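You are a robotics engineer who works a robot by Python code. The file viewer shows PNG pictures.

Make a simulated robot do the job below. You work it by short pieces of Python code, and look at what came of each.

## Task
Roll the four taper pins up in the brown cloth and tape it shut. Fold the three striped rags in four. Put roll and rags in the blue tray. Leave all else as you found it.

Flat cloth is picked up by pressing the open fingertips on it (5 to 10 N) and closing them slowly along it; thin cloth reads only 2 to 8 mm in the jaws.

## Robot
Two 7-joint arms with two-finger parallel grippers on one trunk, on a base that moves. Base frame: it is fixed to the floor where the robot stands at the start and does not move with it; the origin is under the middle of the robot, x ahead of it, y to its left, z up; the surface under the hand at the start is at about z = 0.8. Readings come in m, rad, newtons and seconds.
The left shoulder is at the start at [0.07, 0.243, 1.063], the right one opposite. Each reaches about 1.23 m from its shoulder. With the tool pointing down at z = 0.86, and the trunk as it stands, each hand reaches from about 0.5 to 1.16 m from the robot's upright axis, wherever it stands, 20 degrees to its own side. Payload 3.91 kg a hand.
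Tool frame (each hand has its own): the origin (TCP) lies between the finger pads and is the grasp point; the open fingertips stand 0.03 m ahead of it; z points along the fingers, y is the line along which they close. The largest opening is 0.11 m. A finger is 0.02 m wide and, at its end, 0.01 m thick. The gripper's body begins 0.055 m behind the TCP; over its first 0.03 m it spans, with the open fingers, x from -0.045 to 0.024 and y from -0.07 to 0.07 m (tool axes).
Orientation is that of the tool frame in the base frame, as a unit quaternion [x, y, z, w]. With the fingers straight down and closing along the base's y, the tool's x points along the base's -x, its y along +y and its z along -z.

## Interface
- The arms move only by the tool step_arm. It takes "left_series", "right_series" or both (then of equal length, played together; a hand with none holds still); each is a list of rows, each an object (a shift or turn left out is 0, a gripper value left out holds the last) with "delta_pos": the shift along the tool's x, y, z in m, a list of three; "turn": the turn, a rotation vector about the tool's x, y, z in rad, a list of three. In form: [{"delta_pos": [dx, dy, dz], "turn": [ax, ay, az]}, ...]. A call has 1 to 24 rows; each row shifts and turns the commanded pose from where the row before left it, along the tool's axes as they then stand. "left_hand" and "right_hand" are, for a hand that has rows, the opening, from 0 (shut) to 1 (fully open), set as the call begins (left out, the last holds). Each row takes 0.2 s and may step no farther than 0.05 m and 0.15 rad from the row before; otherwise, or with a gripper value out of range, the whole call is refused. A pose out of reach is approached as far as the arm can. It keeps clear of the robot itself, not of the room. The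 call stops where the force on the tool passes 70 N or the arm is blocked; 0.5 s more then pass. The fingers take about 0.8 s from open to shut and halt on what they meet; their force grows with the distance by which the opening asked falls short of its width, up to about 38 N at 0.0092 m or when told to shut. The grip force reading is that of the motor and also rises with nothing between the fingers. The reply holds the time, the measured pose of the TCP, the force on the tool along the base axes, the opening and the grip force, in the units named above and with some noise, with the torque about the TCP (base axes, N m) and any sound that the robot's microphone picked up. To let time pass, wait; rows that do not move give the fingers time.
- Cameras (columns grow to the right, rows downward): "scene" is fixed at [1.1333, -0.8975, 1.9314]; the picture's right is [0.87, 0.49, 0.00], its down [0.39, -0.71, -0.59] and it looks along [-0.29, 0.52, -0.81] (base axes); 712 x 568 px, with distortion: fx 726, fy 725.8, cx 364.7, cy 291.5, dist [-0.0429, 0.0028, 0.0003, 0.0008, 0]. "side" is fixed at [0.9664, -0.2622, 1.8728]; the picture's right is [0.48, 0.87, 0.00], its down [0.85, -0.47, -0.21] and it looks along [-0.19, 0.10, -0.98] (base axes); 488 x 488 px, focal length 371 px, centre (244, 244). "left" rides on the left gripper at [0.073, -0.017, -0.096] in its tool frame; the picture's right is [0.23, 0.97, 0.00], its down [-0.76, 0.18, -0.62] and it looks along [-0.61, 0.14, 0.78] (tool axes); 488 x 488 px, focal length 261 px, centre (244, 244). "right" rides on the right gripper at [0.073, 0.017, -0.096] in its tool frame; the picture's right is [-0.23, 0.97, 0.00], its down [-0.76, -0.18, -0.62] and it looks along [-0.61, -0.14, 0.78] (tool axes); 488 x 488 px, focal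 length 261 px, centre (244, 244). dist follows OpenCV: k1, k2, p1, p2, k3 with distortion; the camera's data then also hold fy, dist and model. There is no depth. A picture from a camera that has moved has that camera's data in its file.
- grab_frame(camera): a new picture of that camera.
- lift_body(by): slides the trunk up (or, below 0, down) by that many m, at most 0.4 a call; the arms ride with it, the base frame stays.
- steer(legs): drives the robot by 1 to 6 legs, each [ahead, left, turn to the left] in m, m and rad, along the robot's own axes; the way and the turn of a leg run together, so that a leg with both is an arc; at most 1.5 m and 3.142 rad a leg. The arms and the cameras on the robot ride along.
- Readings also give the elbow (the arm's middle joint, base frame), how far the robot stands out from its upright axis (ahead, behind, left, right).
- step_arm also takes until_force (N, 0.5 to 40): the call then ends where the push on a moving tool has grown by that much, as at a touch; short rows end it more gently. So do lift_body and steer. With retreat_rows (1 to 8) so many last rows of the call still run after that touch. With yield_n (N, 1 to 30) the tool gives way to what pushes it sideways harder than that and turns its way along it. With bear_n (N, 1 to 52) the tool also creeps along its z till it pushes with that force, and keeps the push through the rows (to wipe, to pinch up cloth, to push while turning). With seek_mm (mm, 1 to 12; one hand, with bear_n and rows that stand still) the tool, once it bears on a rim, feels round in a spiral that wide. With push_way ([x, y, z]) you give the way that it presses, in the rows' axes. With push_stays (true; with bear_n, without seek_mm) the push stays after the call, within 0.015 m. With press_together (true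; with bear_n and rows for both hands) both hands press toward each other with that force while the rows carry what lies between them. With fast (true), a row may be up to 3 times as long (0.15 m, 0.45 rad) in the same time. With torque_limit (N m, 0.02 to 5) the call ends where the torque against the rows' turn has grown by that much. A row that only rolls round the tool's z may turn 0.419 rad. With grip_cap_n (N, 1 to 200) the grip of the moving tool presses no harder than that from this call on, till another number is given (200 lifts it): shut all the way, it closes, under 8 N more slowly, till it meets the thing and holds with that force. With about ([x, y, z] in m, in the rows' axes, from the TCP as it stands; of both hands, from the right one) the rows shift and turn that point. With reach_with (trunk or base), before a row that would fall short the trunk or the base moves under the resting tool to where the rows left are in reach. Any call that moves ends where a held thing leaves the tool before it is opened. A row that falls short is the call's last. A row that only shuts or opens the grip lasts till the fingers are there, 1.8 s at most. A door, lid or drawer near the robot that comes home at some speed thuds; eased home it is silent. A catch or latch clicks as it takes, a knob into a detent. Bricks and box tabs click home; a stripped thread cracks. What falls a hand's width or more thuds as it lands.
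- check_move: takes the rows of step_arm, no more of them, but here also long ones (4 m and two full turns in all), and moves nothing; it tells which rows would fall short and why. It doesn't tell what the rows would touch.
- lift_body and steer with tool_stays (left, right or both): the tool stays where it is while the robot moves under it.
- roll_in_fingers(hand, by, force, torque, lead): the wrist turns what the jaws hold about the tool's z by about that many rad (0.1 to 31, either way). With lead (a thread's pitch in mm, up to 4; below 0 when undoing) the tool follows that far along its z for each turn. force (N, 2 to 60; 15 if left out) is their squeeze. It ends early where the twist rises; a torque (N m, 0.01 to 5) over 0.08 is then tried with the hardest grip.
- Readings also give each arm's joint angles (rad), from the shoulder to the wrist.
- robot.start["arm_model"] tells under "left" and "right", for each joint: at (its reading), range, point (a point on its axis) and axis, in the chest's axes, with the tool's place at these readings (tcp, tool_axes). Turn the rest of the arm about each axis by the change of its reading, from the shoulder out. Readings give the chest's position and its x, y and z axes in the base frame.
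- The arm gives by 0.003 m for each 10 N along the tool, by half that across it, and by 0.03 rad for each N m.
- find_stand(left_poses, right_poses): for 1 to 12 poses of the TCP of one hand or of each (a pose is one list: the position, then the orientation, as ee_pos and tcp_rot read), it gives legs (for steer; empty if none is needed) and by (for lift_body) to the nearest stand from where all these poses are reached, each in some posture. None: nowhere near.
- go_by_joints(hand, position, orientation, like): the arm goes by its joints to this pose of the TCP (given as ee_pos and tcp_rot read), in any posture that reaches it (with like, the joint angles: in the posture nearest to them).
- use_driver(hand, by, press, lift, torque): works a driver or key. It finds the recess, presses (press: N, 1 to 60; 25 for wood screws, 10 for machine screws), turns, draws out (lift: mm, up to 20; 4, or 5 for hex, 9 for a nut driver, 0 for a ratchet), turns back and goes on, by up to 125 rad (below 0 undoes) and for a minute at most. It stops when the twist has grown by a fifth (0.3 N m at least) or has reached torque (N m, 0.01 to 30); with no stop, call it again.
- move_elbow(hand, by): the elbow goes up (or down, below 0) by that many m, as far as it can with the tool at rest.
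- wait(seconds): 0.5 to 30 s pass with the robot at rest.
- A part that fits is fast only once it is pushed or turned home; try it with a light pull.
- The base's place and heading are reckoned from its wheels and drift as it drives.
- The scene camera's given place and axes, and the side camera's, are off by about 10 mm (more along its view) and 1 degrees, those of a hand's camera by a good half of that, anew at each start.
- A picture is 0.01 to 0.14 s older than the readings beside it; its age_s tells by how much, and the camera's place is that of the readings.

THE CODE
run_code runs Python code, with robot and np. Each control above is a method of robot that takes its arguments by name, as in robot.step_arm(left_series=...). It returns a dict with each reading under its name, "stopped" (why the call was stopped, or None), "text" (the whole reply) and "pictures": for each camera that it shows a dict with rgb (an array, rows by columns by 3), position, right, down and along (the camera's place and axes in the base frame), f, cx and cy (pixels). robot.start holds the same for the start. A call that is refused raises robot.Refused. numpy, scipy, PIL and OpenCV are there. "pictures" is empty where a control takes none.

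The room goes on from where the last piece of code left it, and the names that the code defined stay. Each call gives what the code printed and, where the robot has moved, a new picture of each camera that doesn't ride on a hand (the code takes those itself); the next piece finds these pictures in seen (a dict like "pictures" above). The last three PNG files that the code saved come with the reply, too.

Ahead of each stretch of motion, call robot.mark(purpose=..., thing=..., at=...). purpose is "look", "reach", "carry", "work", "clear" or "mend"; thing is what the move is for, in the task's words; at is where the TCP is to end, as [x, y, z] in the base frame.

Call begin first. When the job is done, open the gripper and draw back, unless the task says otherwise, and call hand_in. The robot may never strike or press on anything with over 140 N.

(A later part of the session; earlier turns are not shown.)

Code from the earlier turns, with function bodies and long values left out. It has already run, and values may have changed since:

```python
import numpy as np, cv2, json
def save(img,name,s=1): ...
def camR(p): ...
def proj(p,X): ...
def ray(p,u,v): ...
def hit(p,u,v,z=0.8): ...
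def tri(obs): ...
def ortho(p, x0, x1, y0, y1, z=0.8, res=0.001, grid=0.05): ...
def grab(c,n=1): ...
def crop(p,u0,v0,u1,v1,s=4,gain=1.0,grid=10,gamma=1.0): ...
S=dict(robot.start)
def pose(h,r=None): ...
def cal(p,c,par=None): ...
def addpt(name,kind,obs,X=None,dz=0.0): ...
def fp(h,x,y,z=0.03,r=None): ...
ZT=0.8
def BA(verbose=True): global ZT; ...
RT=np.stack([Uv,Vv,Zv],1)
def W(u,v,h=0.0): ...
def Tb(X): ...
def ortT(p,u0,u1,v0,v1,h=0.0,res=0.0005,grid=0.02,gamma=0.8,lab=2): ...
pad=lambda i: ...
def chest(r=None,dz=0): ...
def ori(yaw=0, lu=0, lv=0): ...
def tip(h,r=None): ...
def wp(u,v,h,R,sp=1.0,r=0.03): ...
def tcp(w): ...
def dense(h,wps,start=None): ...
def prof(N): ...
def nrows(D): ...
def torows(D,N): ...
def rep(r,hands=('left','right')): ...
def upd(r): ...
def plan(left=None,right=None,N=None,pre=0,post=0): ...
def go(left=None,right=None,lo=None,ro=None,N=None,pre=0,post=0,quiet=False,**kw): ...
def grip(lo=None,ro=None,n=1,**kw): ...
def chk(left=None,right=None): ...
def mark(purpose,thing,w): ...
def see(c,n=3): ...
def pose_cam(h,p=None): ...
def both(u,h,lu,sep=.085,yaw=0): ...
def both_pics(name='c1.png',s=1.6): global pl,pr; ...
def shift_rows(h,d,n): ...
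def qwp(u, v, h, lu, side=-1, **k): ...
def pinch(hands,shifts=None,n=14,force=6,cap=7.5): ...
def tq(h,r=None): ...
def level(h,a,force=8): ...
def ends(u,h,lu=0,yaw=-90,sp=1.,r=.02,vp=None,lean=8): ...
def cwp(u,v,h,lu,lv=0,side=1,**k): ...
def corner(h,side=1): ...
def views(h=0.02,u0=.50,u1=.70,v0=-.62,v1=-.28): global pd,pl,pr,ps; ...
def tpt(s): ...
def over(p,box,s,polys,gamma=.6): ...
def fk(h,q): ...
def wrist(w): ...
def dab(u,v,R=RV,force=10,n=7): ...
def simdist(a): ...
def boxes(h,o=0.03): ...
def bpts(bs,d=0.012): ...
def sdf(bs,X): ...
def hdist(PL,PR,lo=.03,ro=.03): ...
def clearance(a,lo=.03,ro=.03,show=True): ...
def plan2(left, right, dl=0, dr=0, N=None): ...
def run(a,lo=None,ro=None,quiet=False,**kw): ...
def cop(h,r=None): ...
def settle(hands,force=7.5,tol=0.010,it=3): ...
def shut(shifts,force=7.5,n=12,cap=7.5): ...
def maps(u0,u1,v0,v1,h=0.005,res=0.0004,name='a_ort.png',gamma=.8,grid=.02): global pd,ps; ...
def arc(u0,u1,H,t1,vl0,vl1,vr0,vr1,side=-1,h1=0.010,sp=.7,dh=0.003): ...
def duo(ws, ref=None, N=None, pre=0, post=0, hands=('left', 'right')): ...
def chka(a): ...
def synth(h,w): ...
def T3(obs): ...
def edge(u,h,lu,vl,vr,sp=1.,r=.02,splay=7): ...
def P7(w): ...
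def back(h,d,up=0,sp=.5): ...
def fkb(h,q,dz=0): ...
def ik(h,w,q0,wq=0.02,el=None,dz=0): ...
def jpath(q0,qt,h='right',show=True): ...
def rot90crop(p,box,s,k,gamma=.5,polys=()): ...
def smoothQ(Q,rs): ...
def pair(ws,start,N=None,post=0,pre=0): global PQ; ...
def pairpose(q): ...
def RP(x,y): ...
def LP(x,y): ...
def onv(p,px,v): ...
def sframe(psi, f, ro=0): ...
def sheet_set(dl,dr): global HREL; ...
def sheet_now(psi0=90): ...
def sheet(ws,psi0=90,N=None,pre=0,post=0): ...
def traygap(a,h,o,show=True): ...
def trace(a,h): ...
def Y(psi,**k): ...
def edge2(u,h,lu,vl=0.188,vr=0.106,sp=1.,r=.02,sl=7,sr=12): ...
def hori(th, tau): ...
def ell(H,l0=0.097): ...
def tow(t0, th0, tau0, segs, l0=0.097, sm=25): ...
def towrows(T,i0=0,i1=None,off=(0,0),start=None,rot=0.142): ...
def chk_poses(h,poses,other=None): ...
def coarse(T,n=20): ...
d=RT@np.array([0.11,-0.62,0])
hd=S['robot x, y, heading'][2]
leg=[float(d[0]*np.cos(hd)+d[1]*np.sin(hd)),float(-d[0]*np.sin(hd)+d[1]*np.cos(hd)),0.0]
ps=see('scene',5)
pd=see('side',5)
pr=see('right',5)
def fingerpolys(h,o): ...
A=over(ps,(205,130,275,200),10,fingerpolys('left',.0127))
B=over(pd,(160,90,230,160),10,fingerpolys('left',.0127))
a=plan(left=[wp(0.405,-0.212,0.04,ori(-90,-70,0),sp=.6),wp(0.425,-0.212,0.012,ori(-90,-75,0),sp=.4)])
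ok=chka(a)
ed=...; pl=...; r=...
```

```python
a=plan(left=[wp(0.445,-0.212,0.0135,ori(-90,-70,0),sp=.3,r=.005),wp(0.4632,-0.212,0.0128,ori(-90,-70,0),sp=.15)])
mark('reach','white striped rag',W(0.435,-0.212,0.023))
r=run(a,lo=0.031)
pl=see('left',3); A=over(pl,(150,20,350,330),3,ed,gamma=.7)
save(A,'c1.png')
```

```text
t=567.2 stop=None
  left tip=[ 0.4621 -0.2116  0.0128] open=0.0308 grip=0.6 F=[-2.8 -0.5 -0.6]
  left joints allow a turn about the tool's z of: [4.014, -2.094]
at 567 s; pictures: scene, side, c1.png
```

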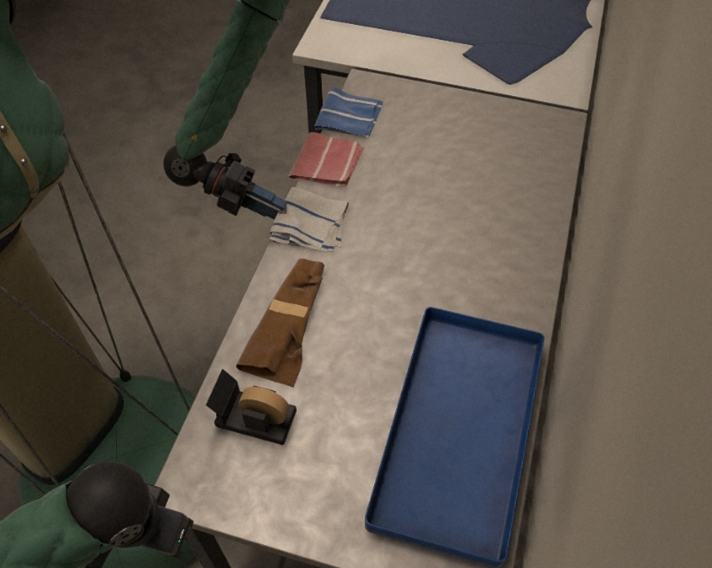

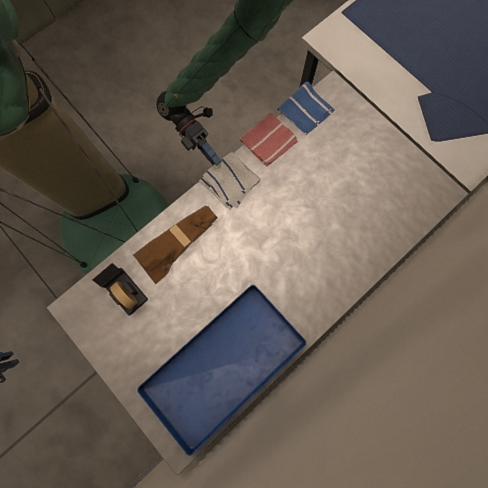

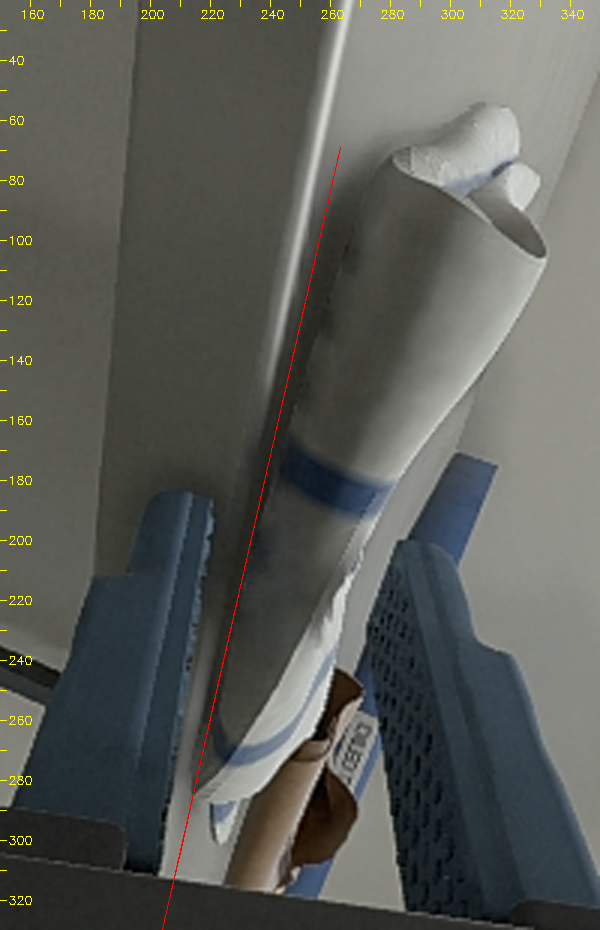

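```python
a=plan(left=[wp(0.4618,-0.2117,0.0150,ori(-90,-70,0),sp=.15)],N=2,post=3)
r=run(a,lo=0,grip_cap_n=25)
pl=see('left',3); A=over(pl,(150,20,350,330),3,ed,gamma=.7)
ps=see('scene'); pd=see('side')
B=crop(ps,250,170,360,280,s=8,gamma=.8)
save(A,'c1.png'); save(B,'c2.png')
```

```text
t=568.6 stop=None
  left tip=[ 0.4629 -0.2112  0.0149] open=0.0027 grip=38.1 F=[-1.1  1.  -0.2]
  left joints allow a turn about the tool's z of: [4.014, -2.094]
at 569 s; pictures: scene, side, c1.png, c2.png
```

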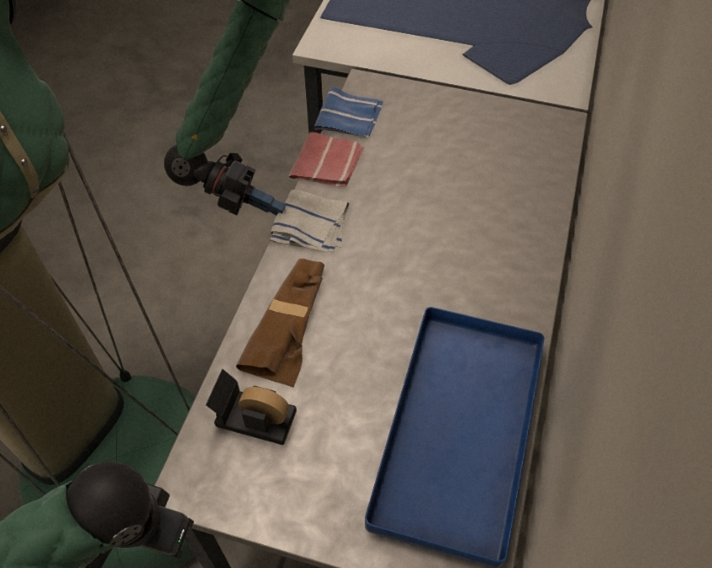

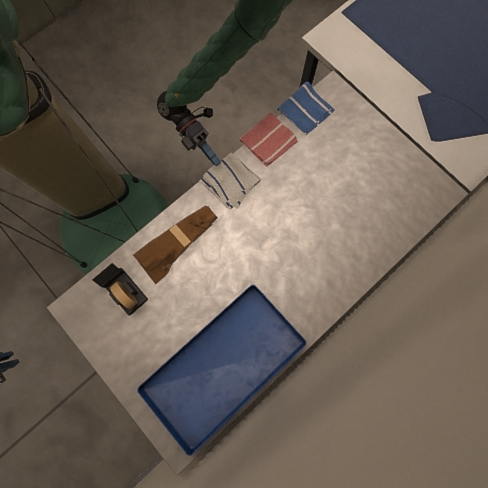

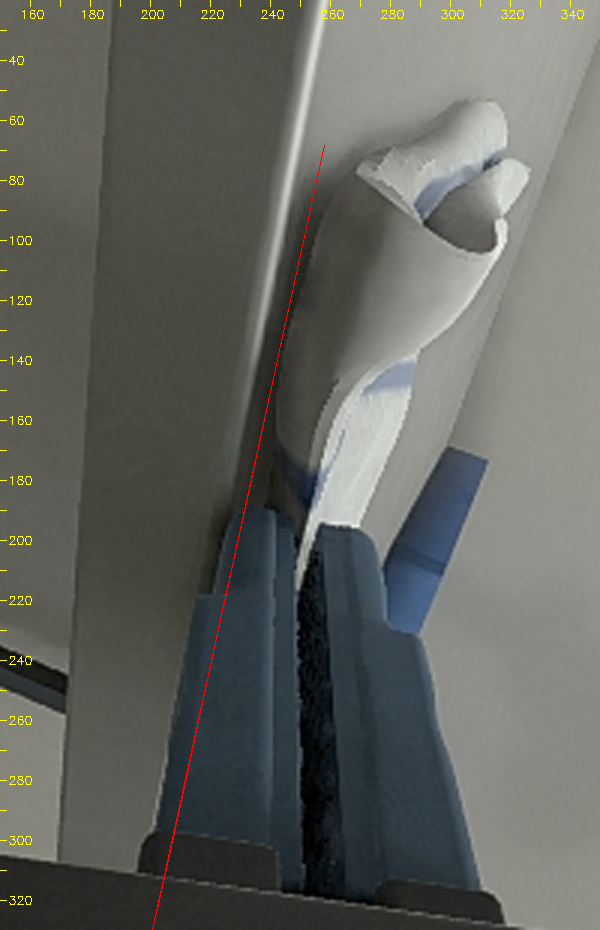

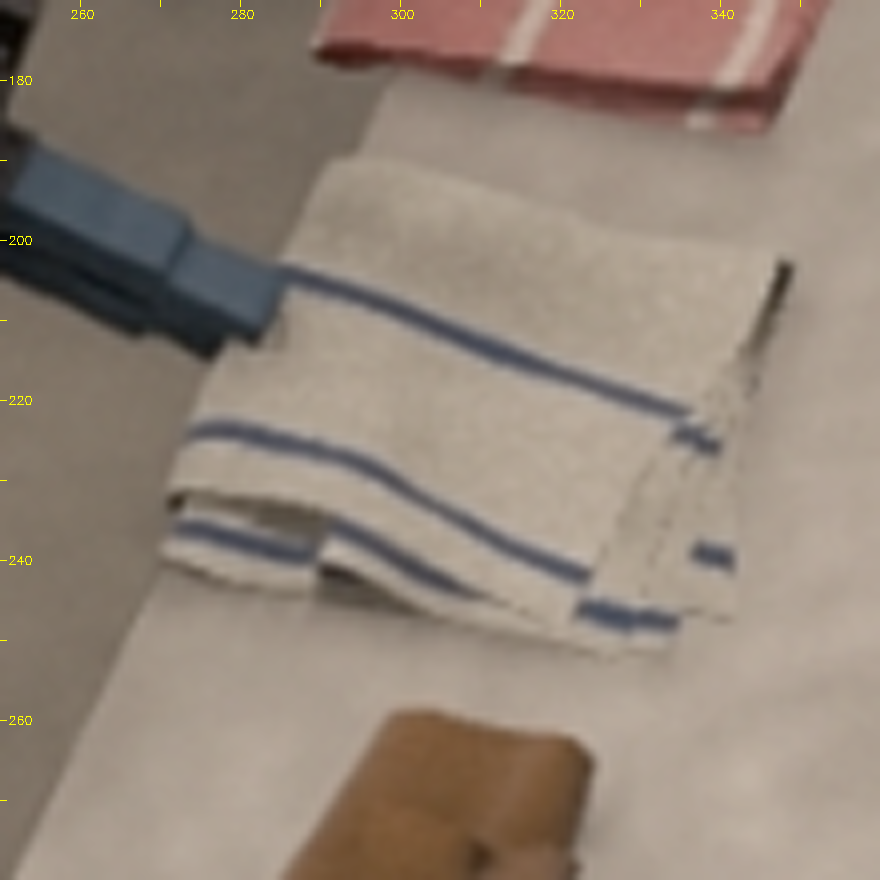

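```python
from scipy.optimize import fsolve
def fit(mk,x0,goal,t0,th0,tau0,l0):
    x=np.array(x0,float)
    for it in range(8):
        f=tow(t0,th0,tau0,mk(x),l0)['tips'][-1][:2]-goal
        if np.abs(f).max()<2e-4: break
        J=np.stack([(tow(t0,th0,tau0,mk(x+d),l0)['tips'][-1][:2]-goal-f)/.005 for d in np.eye(2)*.005],1); x=x-np.linalg.solve(J,f)
    return x,tow(t0,th0,tau0,mk(x),l0)
mkW=lambda x:[(0,0,0.04,49,.3),(0.004,110,0.04,46,.4),(0.02,78,0.035,45,.4),(x[0],0,0.04,40,.55),(0.13,-74,0.062,32,.5),(0.085,-5,0.064,32,.45),(0.075,-10,0.034,36,.35),(x[1],-9,0.029,36,.45),(0.035,0,0.025,25,.25)]
x,T=fit(mkW,[0.185,0.2],np.array([0.943,-0.752]),tip('left'),180,70,0.10); print(x)
print(np.c_[np.arange(len(T['th'])),T['tips'],T['th'],T['tau'],T['P']][::50].round(3))
a=towrows(T); ok=chka(a); D=clearance(a,.003,.013); G=traygap(a,'left',.003)
```

```text
[0.19648709 0.21324123]
[[ 0.00000e+00  4.63000e-01 -2.11000e-01  1.50000e-02  1.80000e+02
   7.00000e+01  5.63000e-01 -2.11000e-01]
 [ 5.00000e+01  4.70000e-01 -2.26000e-01  4.00000e-02  1.89016e+02
   4.87540e+01  5.62000e-01 -2.11000e-01]
 [ 1.00000e+02  4.89000e-01 -2.71000e-01  4.00000e-02  2.19071e+02
   4.79340e+01  5.61000e-01 -2.12000e-01]
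 [ 1.50000e+02  5.27000e-01 -3.00000e-01  4.00000e-02  2.49126e+02
   4.71150e+01  5.61000e-01 -2.13000e-01]
 [ 2.00000e+02  5.75000e-01 -3.06000e-01  4.00000e-02  2.79180e+02
   4.62950e+01  5.61000e-01 -2.14000e-01]
 [ 2.50000e+02  6.23000e-01 -2.91000e-01  3.90000e-02  3.09200e+02
   4.57540e+01  5.63000e-01 -2.18000e-01]
 [ 3.00000e+02  6.58000e-01 -2.56000e-01  3.70000e-02  3.39200e+02
   4.53690e+01  5.69000e-01 -2.23000e-01]
 [ 3.50000e+02  6.75000e-01 -2.12000e-01  3.50000e-02  3.66680e+02
   4.49100e+01  5.80000e-01 -2.23000e-01]
 [ 4.00000e+02  7.22000e-01 -2.03000e-01  3.60000e-02  3.68000e+02
   4.36730e+01  6.28000e-01 -2.16000e-01]
 [ 4.50000e+02  7.71000e-01 -1.96000e-01  3.80000e-02  3.68000e+02
   4.23980e+01  6.78000e-01 -2.09000e-01]
 [ 5.00000e+02  8.20000e-01 -1.89000e-01  3.90000e-02  3.68000e+02
   4.11220e+01  7.27000e-01 -2.02000e-01]
 [ 5.50000e+02  8.70000e-01 -1.89000e-01  4.10000e-02  3.64106e+02
   3.96010e+01  7.77000e-01 -1.96000e-01]
 [ 6.00000e+02  9.08000e-01 -2.40000e-01  4.90000e-02  3.36123e+02
   3.65540e+01  8.26000e-01 -2.04000e-01]
 [ 6.50000e+02  9.17000e-01 -3.02000e-01  5.80000e-02  3.07662e+02
   3.34770e+01  8.65000e-01 -2.35000e-01]
 [ 7.00000e+02  9.19000e-01 -3.55000e-01  6.30000e-02  2.92471e+02
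   3.20000e+01  8.87000e-01 -2.79000e-01]
 [ 7.50000e+02  9.33000e-01 -4.03000e-01  6.40000e-02  2.89512e+02
   3.20130e+01  9.05000e-01 -3.26000e-01]
 [ 8.00000e+02  9.41000e-01 -4.61000e-01  4.80000e-02  2.83533e+02
   3.41870e+01  9.20000e-01 -3.73000e-01]
 [ 8.50000e+02  9.43000e-01 -5.17000e-01  3.40000e-02  2.78324e+02
   3.60000e+01  9.29000e-01 -4.23000e-01]
 [ 9.00000e+02  9.45000e-01 -5.68000e-01  3.20000e-02  2.76211e+02
   3.60000e+01  9.35000e-01 -4.72000e-01]
 [ 9.50000e+02  9.46000e-01 -6.18000e-01  3.10000e-02  2.74099e+02
   3.60000e+01  9.40000e-01 -5.22000e-01]
 [ 1.00000e+03  9.46000e-01 -6.69000e-01  3.00000e-02  2.71986e+02
   3.60000e+01  9.42000e-01 -5.72000e-01]
 [ 1.05000e+03  9.43000e-01 -7.19000e-01  2.80000e-02  2.70076e+02
   3.44910e+01  9.43000e-01 -6.22000e-01]]
66 rows: every row is in reach
hand gap mm [665 659 650 625 591 551 508 466 429 399 379 368 366 369 366 369 378 396
 423 458 485 510 535 564 594 622 631 640 649 660 671 683 695 682 660 638
 613 587 561 532 506 482 464 449 435 420 408 397 386 372 358 345 331 319
 308 298 288 277 266 256 246 237 230 226 222 220] | body low [0.046 0.249] max u [1.108 0.65 ]
tray/wall gap mm [378 374 369 362 354 344 334 324 309 293 275 254 231 203 173 143 115  90
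  70  65  65  62  72  74  76  91  95  98  78  55  32   8   0   0   0   0
   0   0   0   0   0  17  22  11  15  17  17  19  22  25  30  29  28  28
  28  28  29  30  31  27  13  17  29  22  13   8]
at 569 s; pictures: scene, side
```

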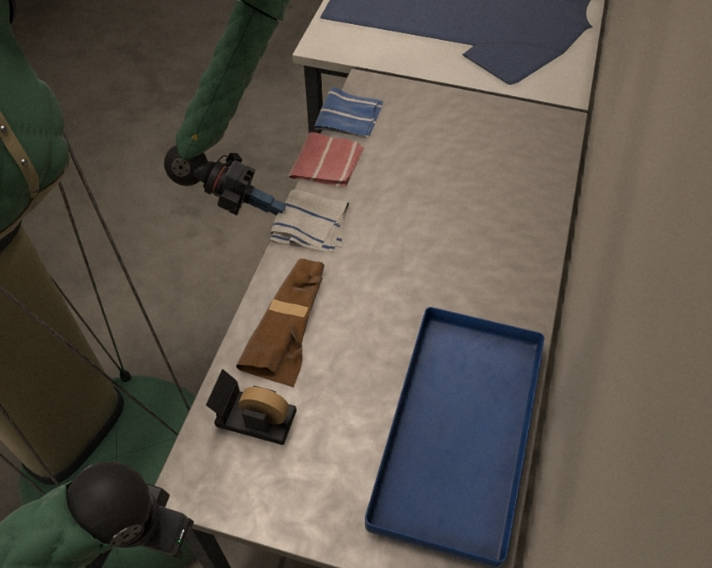

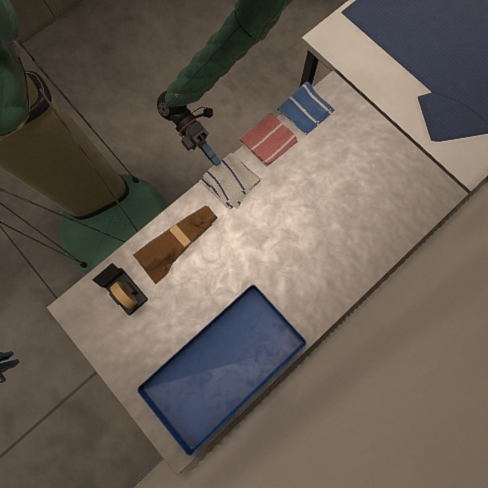

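```python
a=towrows(T,0,200); ok=chka(a); D=clearance(a,.003,.013); G=traygap(a,'left',.003)
if ok and G.min()>0.03:
    mark('carry','white striped rag',W(0.943,-0.765,0.052))
    r=run(a)
    pl=see('left',3); ps=see('scene'); pd=see('side')
    save(np.hstack([crop(ps,250,160,380,290,s=6,gamma=.8),crop(pd,170,120,300,250,s=6,gamma=.8)]),'c2.png')
    save(crop(pl,100,0,400,330,s=3,gamma=.7),'c1.png')
```

```text
16 rows: every row is in reach
hand gap mm [665 660 651 629 596 559 518 477 440 408 385 371 366 367 367 366] | body low [0.045 0.249] max u [0.655 0.65 ]
tray/wall gap mm [378 375 370 363 355 346 337 327 314 298 282 263 241 216 188 175]
t=572.1 stop=None
  left tip=[ 0.574  -0.3069  0.0406] open=0.0030 grip=23.5 F=[-0.3 -0.  -0.3]
  left joints allow a turn about the tool's z of: [4.887, -1.396]
at 572 s; pictures: scene, side, c2.png, c1.png
```

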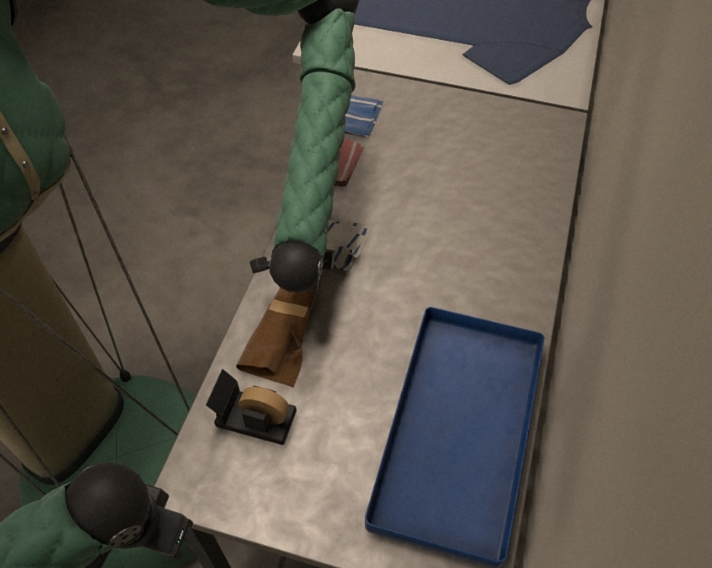

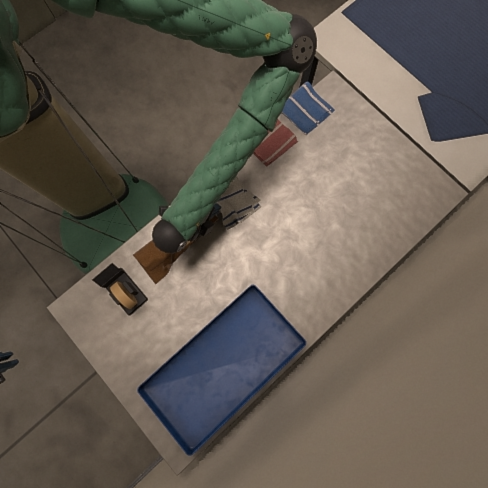

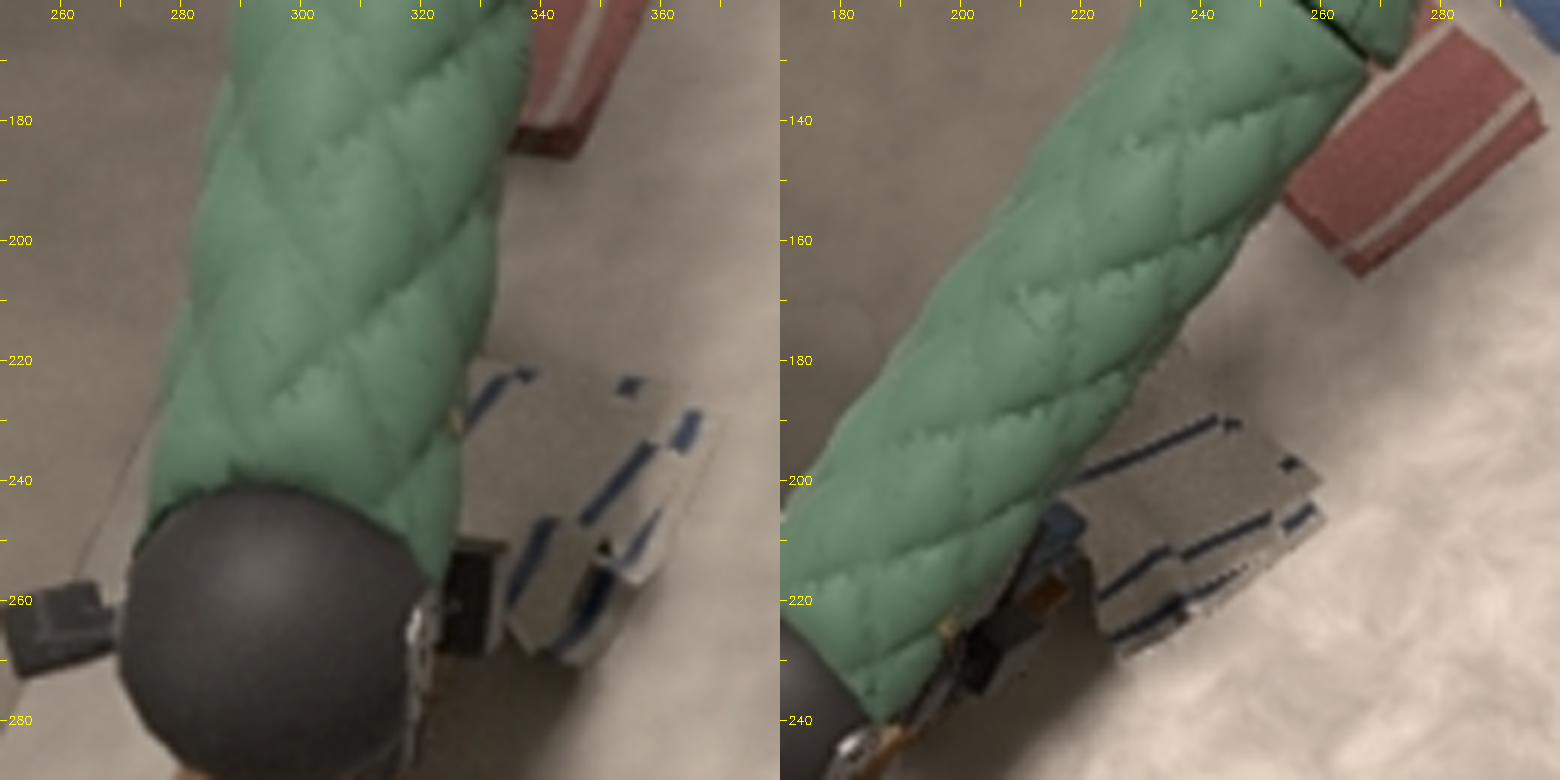

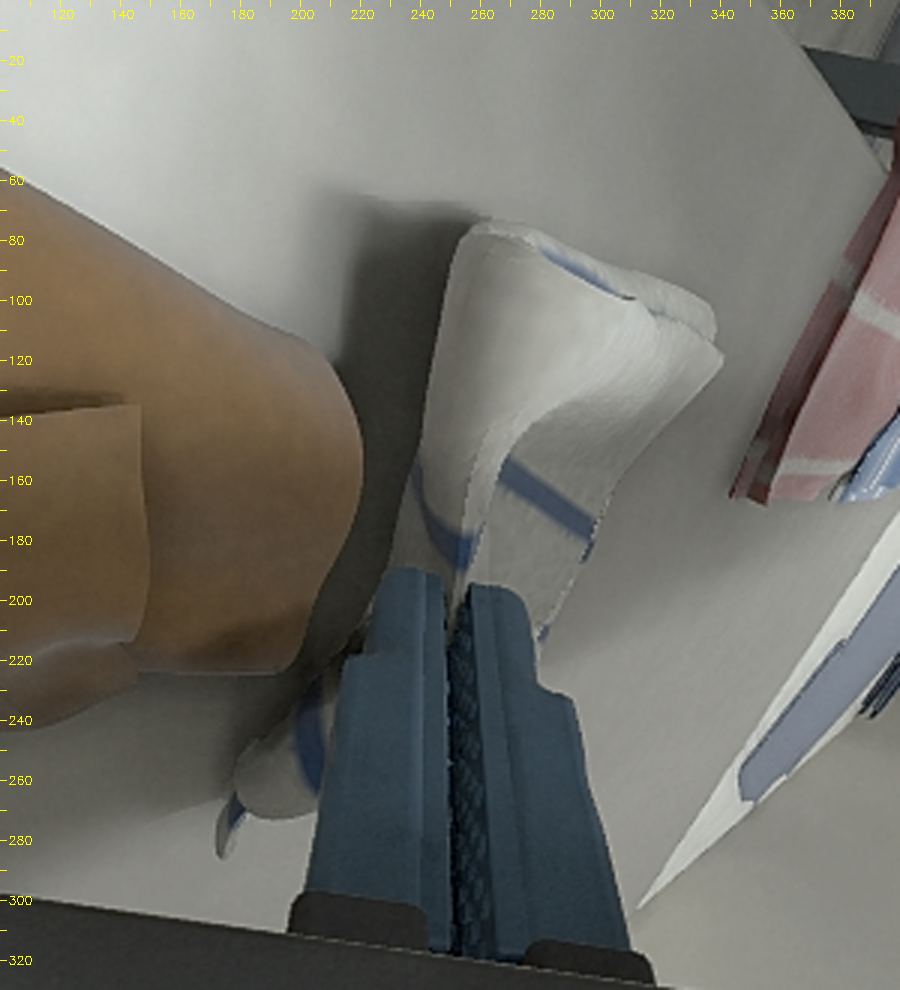

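```python
maps(0.44,0.76,-0.42,-0.08,res=0.0004,h=0.006)
th0=T['th'][199]; tau0=T['tau'][199]; print(th0,tau0)
mkW=lambda x:[(0.05,70,0.034,44,.4),(0.05,32,0.034,36,.45),(x[0],0,0.036,27,.5),(0.13,-66,0.046,26,.5),(0.10,-23,0.062,28,.45),(0.075,-8,0.064,31,.45),(0.075,-8,0.034,35,.35),(x[1],-6,0.029,35,.45),(0.035,-0.2,0.025,24,.25)]
x,T2=fit(mkW,[0.03,0.2],np.array([0.94,-0.75]),tip('left'),th0,tau0,0.10); print(x)
np.set_printoptions(suppress=True,linewidth=160)
print(np.c_[np.arange(len(T2['th'])),T2['tips'],T2['th'],T2['tau'],T2['P']][::50].round(3))
a=towrows(T2); D=clearance(a,.003,.013); G=traygap(a,'left',.003)
```

```text
278.5792349726785 46.311475409836504
[0.08941062 0.14911971]
[[  0.      0.574  -0.307   0.041 278.579  46.311   0.56   -0.215]
 [ 50.      0.628  -0.308   0.038 308.752  45.315   0.569  -0.234]
 [100.      0.675  -0.281   0.035 338.924  44.319   0.586  -0.246]
 [150.      0.719  -0.234   0.034 369.108  38.868   0.624  -0.249]
 [200.      0.76   -0.2     0.035 380.579  32.865   0.671  -0.234]
 [250.      0.807  -0.183   0.036 380.376  27.846   0.718  -0.216]
 [300.      0.86   -0.207   0.039 359.256  26.677   0.766  -0.206]
 [350.      0.898  -0.258   0.043 333.872  26.292   0.815  -0.218]
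 [400.      0.914  -0.316   0.048 311.819  26.24    0.853  -0.248]
 [450.      0.927  -0.363   0.056 300.319  27.24    0.883  -0.289]
 [500.      0.933  -0.412   0.062 290.299  28.48    0.904  -0.334]
 [550.      0.94   -0.461   0.064 284.966  30.48    0.919  -0.382]
 [600.      0.945  -0.519   0.049 279.633  32.973   0.93   -0.431]
 [650.      0.944  -0.575   0.034 275.096  35.      0.936  -0.48 ]
 [700.      0.945  -0.626   0.032 273.083  35.      0.939  -0.53 ]
 [750.      0.943  -0.677   0.03  271.069  35.      0.941  -0.58 ]
 [800.      0.94   -0.727   0.028 269.505  30.914   0.941  -0.63 ]]
hand gap mm [364 365 374 395 424 457 478 502 529 558 587 615 644 661 673 685 688 673 656 637 616 593 571 544 519 500 481 462 443 425 409 393 377 363 353 343 331 320 308
 296 286 277 265 255 245 236 229 224 220 218] | body low [0.047 0.248] max u [1.065 0.649]
tray/wall gap mm [159 129 100  76  56  51  48  43  56  51  61  84 111 109  95  81  64  46  35  17   2   0   0   0   0   0   1   5  12  19  20  22  24  27  29  31  35  35  33
  32  33  34  35  30  16  17  29  25  15  11]
at 572 s; pictures: a_ort.png
```

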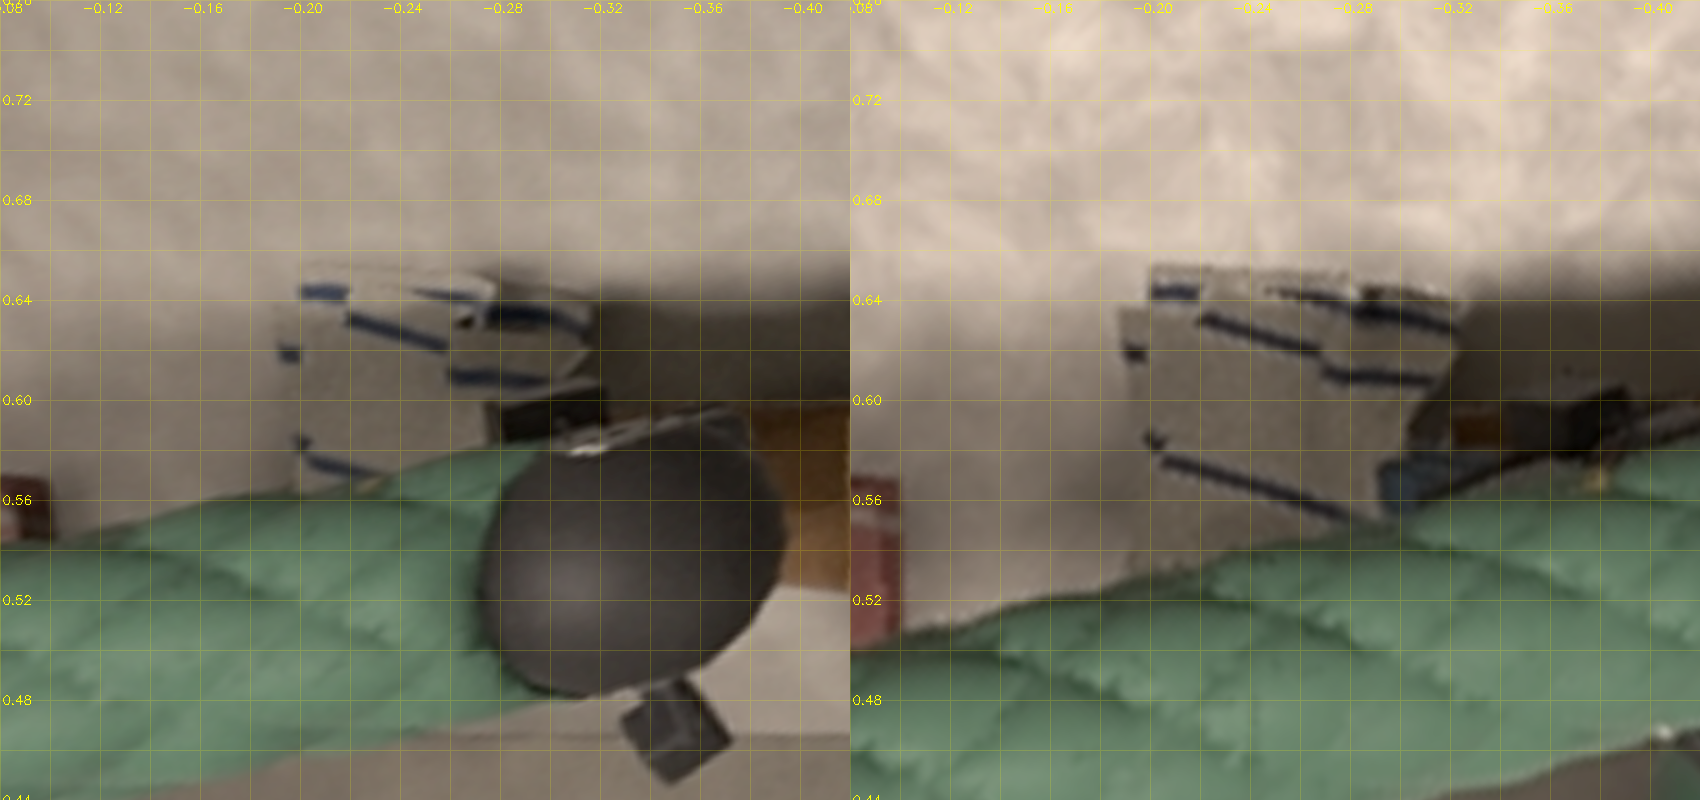

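```python
mkW=lambda x:[(0.05,70,0.034,44,.4),(0.05,32,0.034,36,.45),(x[0],0,0.036,26,.5),(0.125,-66,0.046,23,.5),(0.10,-19,0.062,25,.45),(0.075,-7,0.064,30,.45),(0.075,-7,0.034,35,.35),(x[1],-11,0.029,35,.45),(0.035,-0.6,0.025,24,.25)]
x,T2=fit(mkW,[0.03,0.2],np.array([0.94,-0.75]),tip('left'),th0,tau0,0.10); print(x)
print(np.c_[np.arange(len(T2['th'])),T2['tips'],T2['th'],T2['tau'],T2['P']][::50].round(3))
a=towrows(T2); ok=chka(a); D=clearance(a,.003,.013); G=traygap(a,'left',.003)
```

```text
[0.06652692 0.14820021]
[[  0.      0.574  -0.307   0.041 278.579  46.311   0.56   -0.215]
 [ 50.      0.628  -0.308   0.038 308.752  45.315   0.569  -0.234]
 [100.      0.675  -0.281   0.035 338.924  44.319   0.586  -0.246]
 [150.      0.719  -0.234   0.034 369.108  38.868   0.624  -0.249]
 [200.      0.76   -0.2     0.035 380.579  31.303   0.671  -0.234]
 [250.      0.811  -0.196   0.037 372.659  25.64    0.718  -0.217]
 [300.      0.858  -0.24    0.041 346.259  24.44    0.768  -0.218]
 [350.      0.882  -0.299   0.045 319.9    23.245   0.812  -0.24 ]
 [400.      0.898  -0.348   0.052 306.979  23.8     0.845  -0.277]
 [450.      0.911  -0.394   0.06  297.491  24.806   0.872  -0.319]
 [500.      0.923  -0.441   0.063 291.846  27.667   0.893  -0.365]
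 [550.      0.934  -0.493   0.058 287.179  31.      0.909  -0.412]
 [600.      0.942  -0.552   0.038 282.515  34.325   0.922  -0.46 ]
 [650.      0.946  -0.604   0.033 278.606  35.      0.931  -0.509]
 [700.      0.945  -0.655   0.031 274.89   35.      0.937  -0.559]
 [750.      0.942  -0.706   0.029 271.197  34.874   0.94   -0.609]]
49 rows: every row is in reach
hand gap mm [364 365 374 394 424 456 477 501 528 557 586 614 643 660 670 672 656 638 619 597 575 553 527 502 485 468 451 433 417 401 386 371 359 350 341 332 324 316 305
 293 281 269 258 248 238 230 225 220 219] | body low [0.047 0.248] max u [1.033 0.649]
tray/wall gap mm [159 129 101  76  56  52  48  43  55  51  60  83 110 113 103  89  74  64  48  35  27  24  27  32  28  12   6  15  26  28  25  24  23  22  22  23  24  26  25
  25  26  28  29  15  17  28  25  16  11]
at 572 s; pictures: scene, side
```

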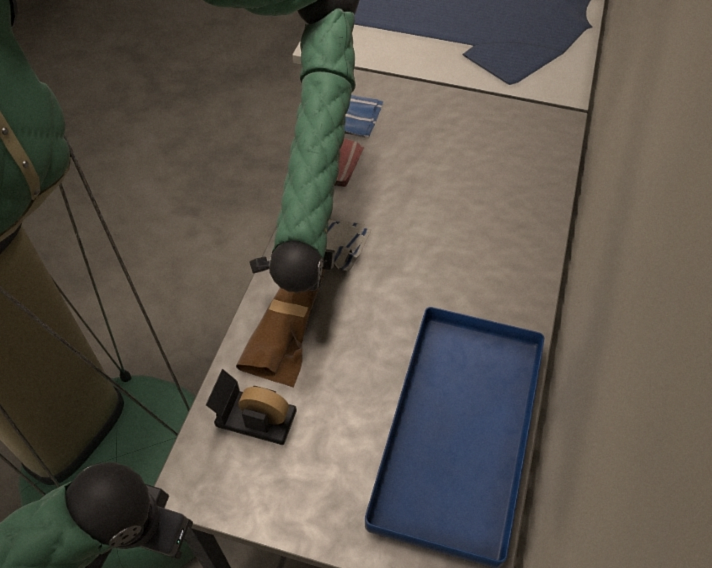

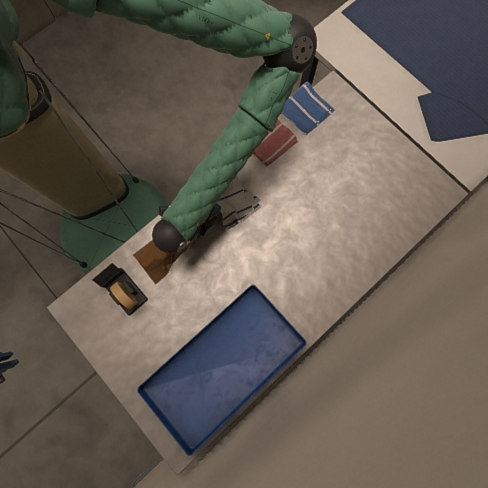

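```python
mkW=lambda x:[(0.05,70,0.034,44,.4),(0.05,32,0.034,36,.45),(x[0],0,0.036,26,.5),(0.125,-66,0.066,23,.5),(0.10,-19,0.068,25,.45),(0.06,-6,0.062,30,.45),(0.075,-7,0.034,35,.35),(x[1],-12,0.029,35,.45),(0.035,-0.6,0.025,24,.25)]
x,T2=fit(mkW,[0.03,0.2],np.array([0.94,-0.75]),tip('left'),th0,tau0,0.10); print(x)
i1=int(np.argmax((T2['tips'][:,1]<-0.285)&(T2['tips'][:,0]>0.8))); print(i1,T2['tips'][i1],T2['th'][i1])
a=towrows(T2,0,i1+1); ok=chka(a); D=clearance(a,.003,.013); G=traygap(a,'left',.003)
if ok and G.min()>0.015:
    r=run(a)
    pl=see('left',3); ps=see('scene'); pd=see('side')
    save(np.hstack([crop(ps,370,180,520,330,s=6,gamma=.8),crop(pd,210,180,360,330,s=6,gamma=.8)]),'c2.png')
    save(crop(pl,100,0,400,330,s=3,gamma=.7),'c1.png')
```

```text
[0.06747135 0.16327645]
345 [ 0.8742838  -0.28584406  0.06216   ] 323.0272349726784
24 rows: every row is in reach
hand gap mm [364 365 373 392 420 454 473 496 521 549 578 605 633 656 666 675 664 647 628 608 587 566 543 532] | body low [0.047 0.248] max u [1.025 0.649]
tray/wall gap mm [160 130 102  78  58  52  49  43  50  53  55  75 101 117 107  96  80  69  59  44  35  30  31  32]
t=577.4 stop=None
  left tip=[ 0.8738 -0.2845  0.0632] open=0.0027 grip=22.3 F=[-0.7  0.6 -0.5]
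  left joints allow a turn about the tool's z of: [4.712, -1.396]
at 578 s; pictures: scene, side, c2.png, c1.png
```

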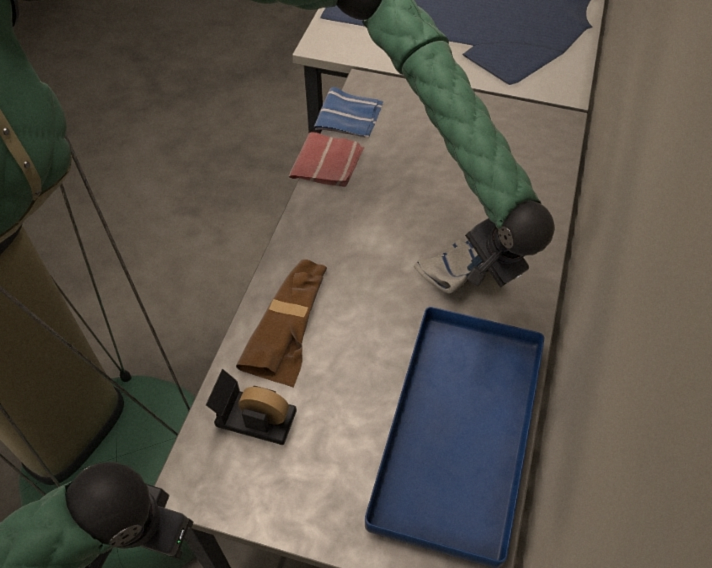

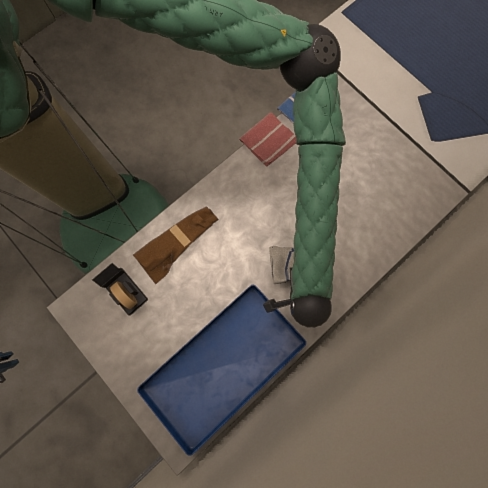

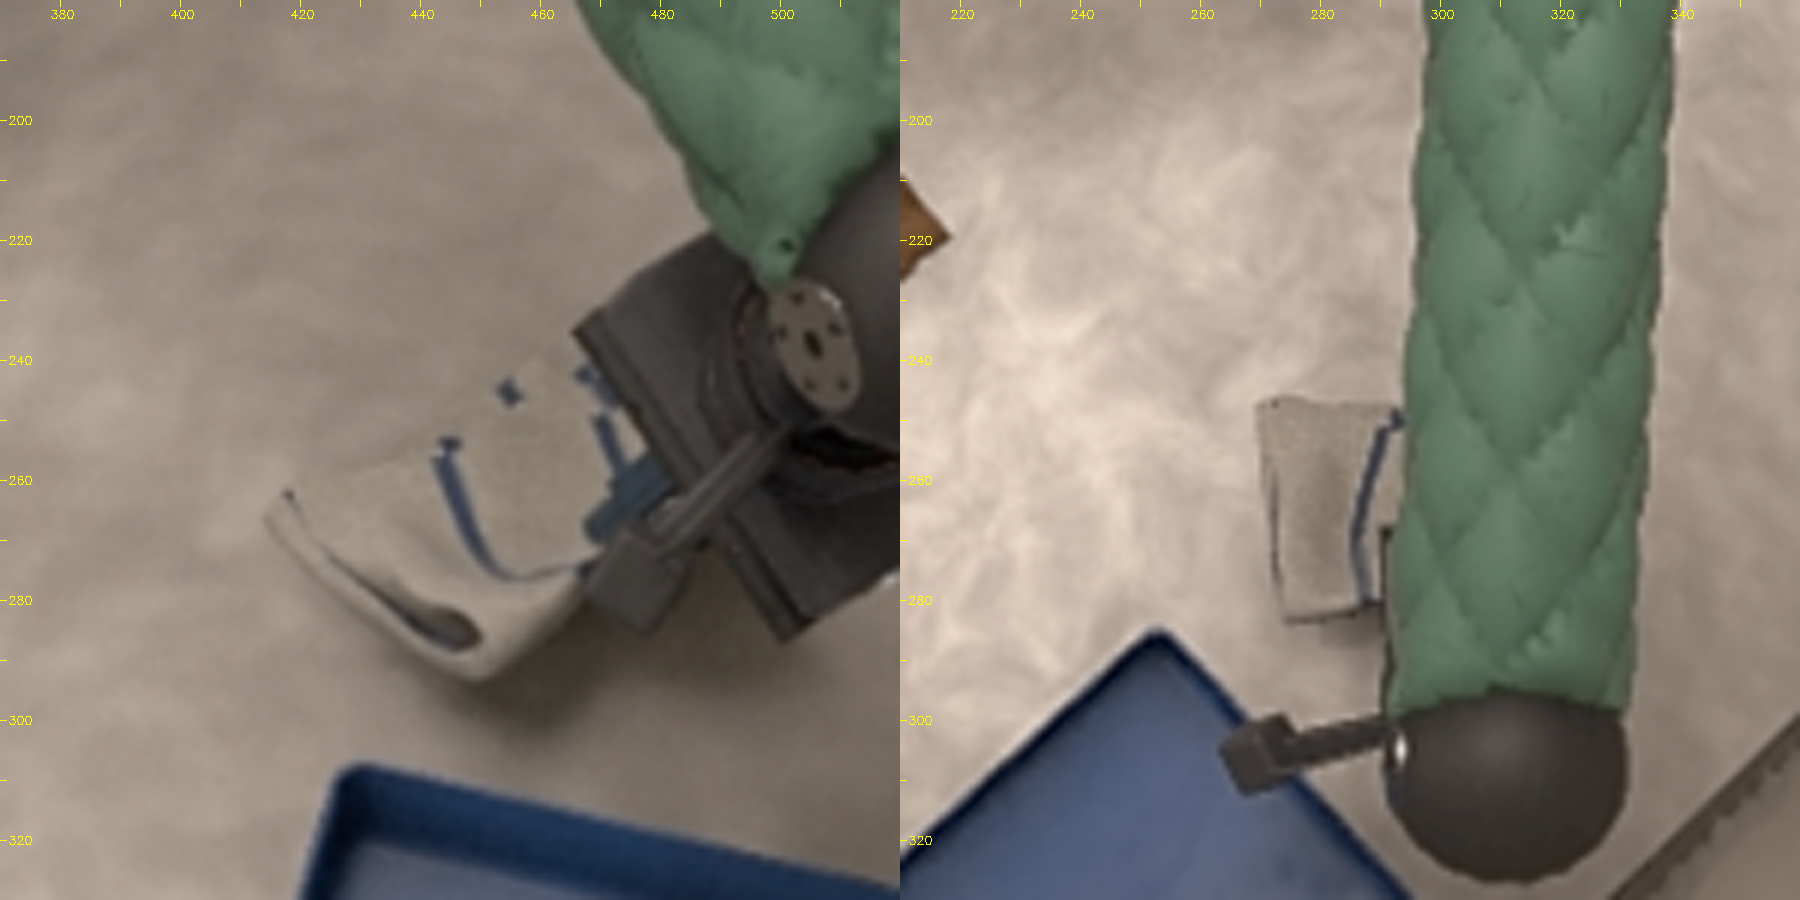

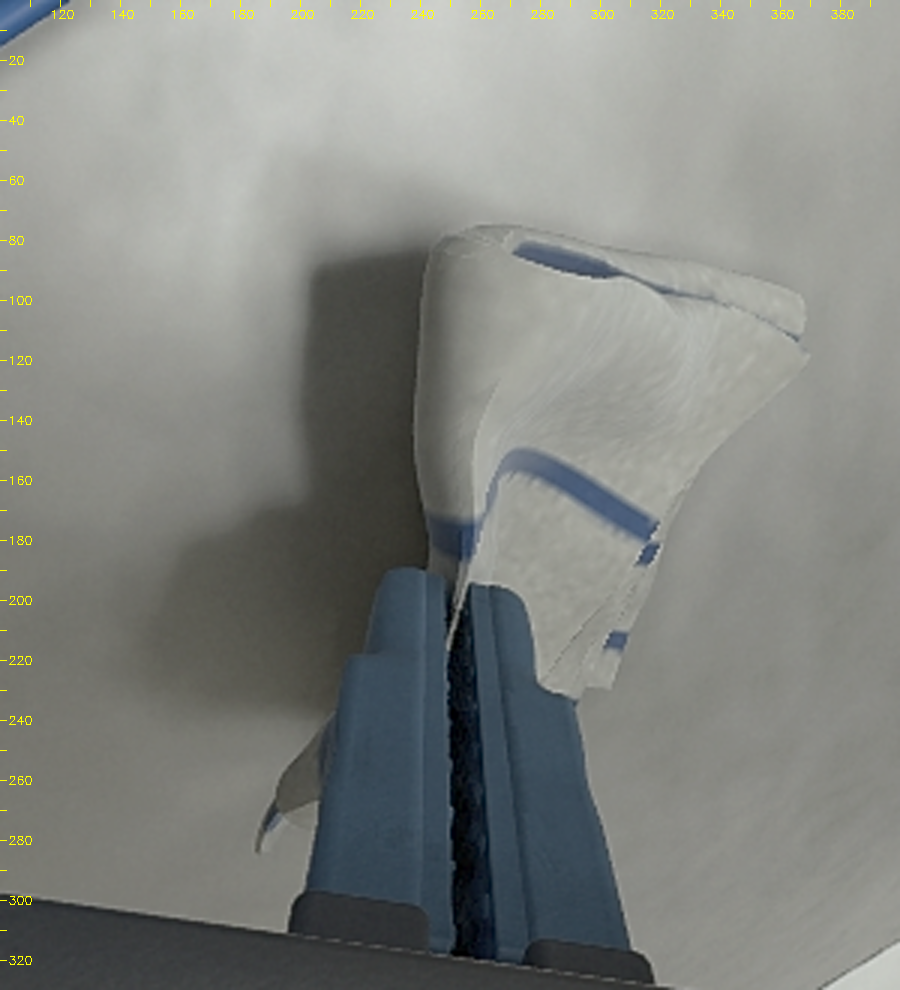

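```python
print('near corner',T3([(ps,450,292),(pd,274,283),(pl,247,81)]))
print('near corner 2',T3([(ps,450,292),(pd,274,283)]))
print('tail near',T3([(ps,414,266),(pd,269,248),(pl,367,101)]))
tl=tip('left'); d=RT.T@ray(pl,186,284); o=Tb(pl['position'])
for s in np.arange(0.17,0.27,0.01):
    X=o+d/np.linalg.norm(d)*s; print(round(s,2),X.round(3),np.linalg.norm(X-tl).round(3))
```

```text
near corner (array([ 0.8469, -0.3326,  0.0418]), array([0.0024, 0.0026, 0.0022]))
near corner 2 (array([ 0.8471, -0.3335,  0.0409]), array([0.0022, 0.0022]))
tail near (array([ 0.763 , -0.2703,  0.0142]), array([0.0021, 0.0008, 0.0024]))
0.17 [ 0.93  -0.253  0.057] 0.065
0.18 [ 0.933 -0.245  0.051] 0.072
0.19 [ 0.935 -0.238  0.044] 0.079
0.2 [ 0.938 -0.231  0.038] 0.087
0.21 [ 0.941 -0.224  0.032] 0.096
0.22 [ 0.943 -0.216  0.026] 0.104
0.23 [ 0.946 -0.209  0.019] 0.113
0.24 [ 0.949 -0.202  0.013] 0.122
0.25 [ 0.952 -0.195  0.007] 0.132
0.26 [ 0.954 -0.187  0.   ] 0.141
at 578 s; pictures: none, as the robot has not moved
```

```python
th1,tau1=T2['th'][i1],T2['tau'][i1]
mk=lambda x:[(0.022,-10+x[0]*200,0.076,25,.35),(0.085,-17-x[0]*100,0.077,28,.4),(0.03,-3,0.068,31,.35),(0.07,-7-x[0]*100,0.036,35,.3),(x[1],-15.5,0.029,35,.4),(0.035,-0.5,0.025,24,.25)]
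x,T3_=fit(mk,[0.0,0.17],np.array([0.942,-0.75]),tip('left'),th1,tau1,0.10); print(x)
print(np.c_[np.arange(len(T3_['th'])),T3_['tips'],T3_['th'],T3_['tau'],T3_['P']][::25].round(3))
a=towrows(T3_); ok=chka(a); D=clearance(a,.003,.013); G=traygap(a,'left',.003)
```

```text
[0.0113989  0.20951213]
[[  0.      0.874  -0.284   0.063 323.027  23.384   0.808  -0.235]
 [ 25.      0.879  -0.304   0.075 314.914  25.037   0.827  -0.252]
 [ 50.      0.89   -0.326   0.076 309.332  25.988   0.843  -0.27 ]
 [ 75.      0.899  -0.35    0.077 303.996  26.871   0.858  -0.29 ]
 [100.      0.906  -0.375   0.077 298.729  27.792   0.871  -0.311]
 [125.      0.915  -0.403   0.072 295.367  29.8     0.883  -0.334]
 [150.      0.925  -0.433   0.062 292.655  31.743   0.893  -0.357]
 [175.      0.932  -0.464   0.051 289.748  33.171   0.902  -0.38 ]
 [200.      0.937  -0.493   0.039 286.866  34.566   0.91   -0.404]
 [225.      0.941  -0.52    0.035 284.692  35.      0.916  -0.428]
 [250.      0.944  -0.545   0.035 282.838  35.      0.922  -0.452]
 [275.      0.946  -0.571   0.034 280.984  35.      0.928  -0.477]
 [300.      0.947  -0.596   0.033 279.13   35.      0.932  -0.501]
 [325.      0.948  -0.621   0.032 277.276  35.      0.936  -0.526]
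 [350.      0.947  -0.647   0.031 275.422  35.      0.938  -0.551]
 [375.      0.946  -0.672   0.03  273.568  35.      0.94   -0.576]
 [400.      0.944  -0.698   0.03  271.714  35.      0.941  -0.601]
 [425.      0.943  -0.723   0.028 270.413  32.096   0.942  -0.626]
 [450.      0.942  -0.749   0.025 270.042  24.314   0.942  -0.651]]
31 rows: every row is in reach
hand gap mm [523 505 490 475 460 444 431 420 409 401 393 384 376 369 361 353 342 330 319 308 297 286 276 266 256 247 238 231 226 222 220] | body low [0.059 0.249] max u [1.039 0.649]
tray/wall gap mm [32 32 29 26 26 26 26 23 19 17 16 16 16 16 17 18 20 22 23 23 24 25 26 28 24 15 18 28 25 16 11]
at 578 s; pictures: scene, side
```

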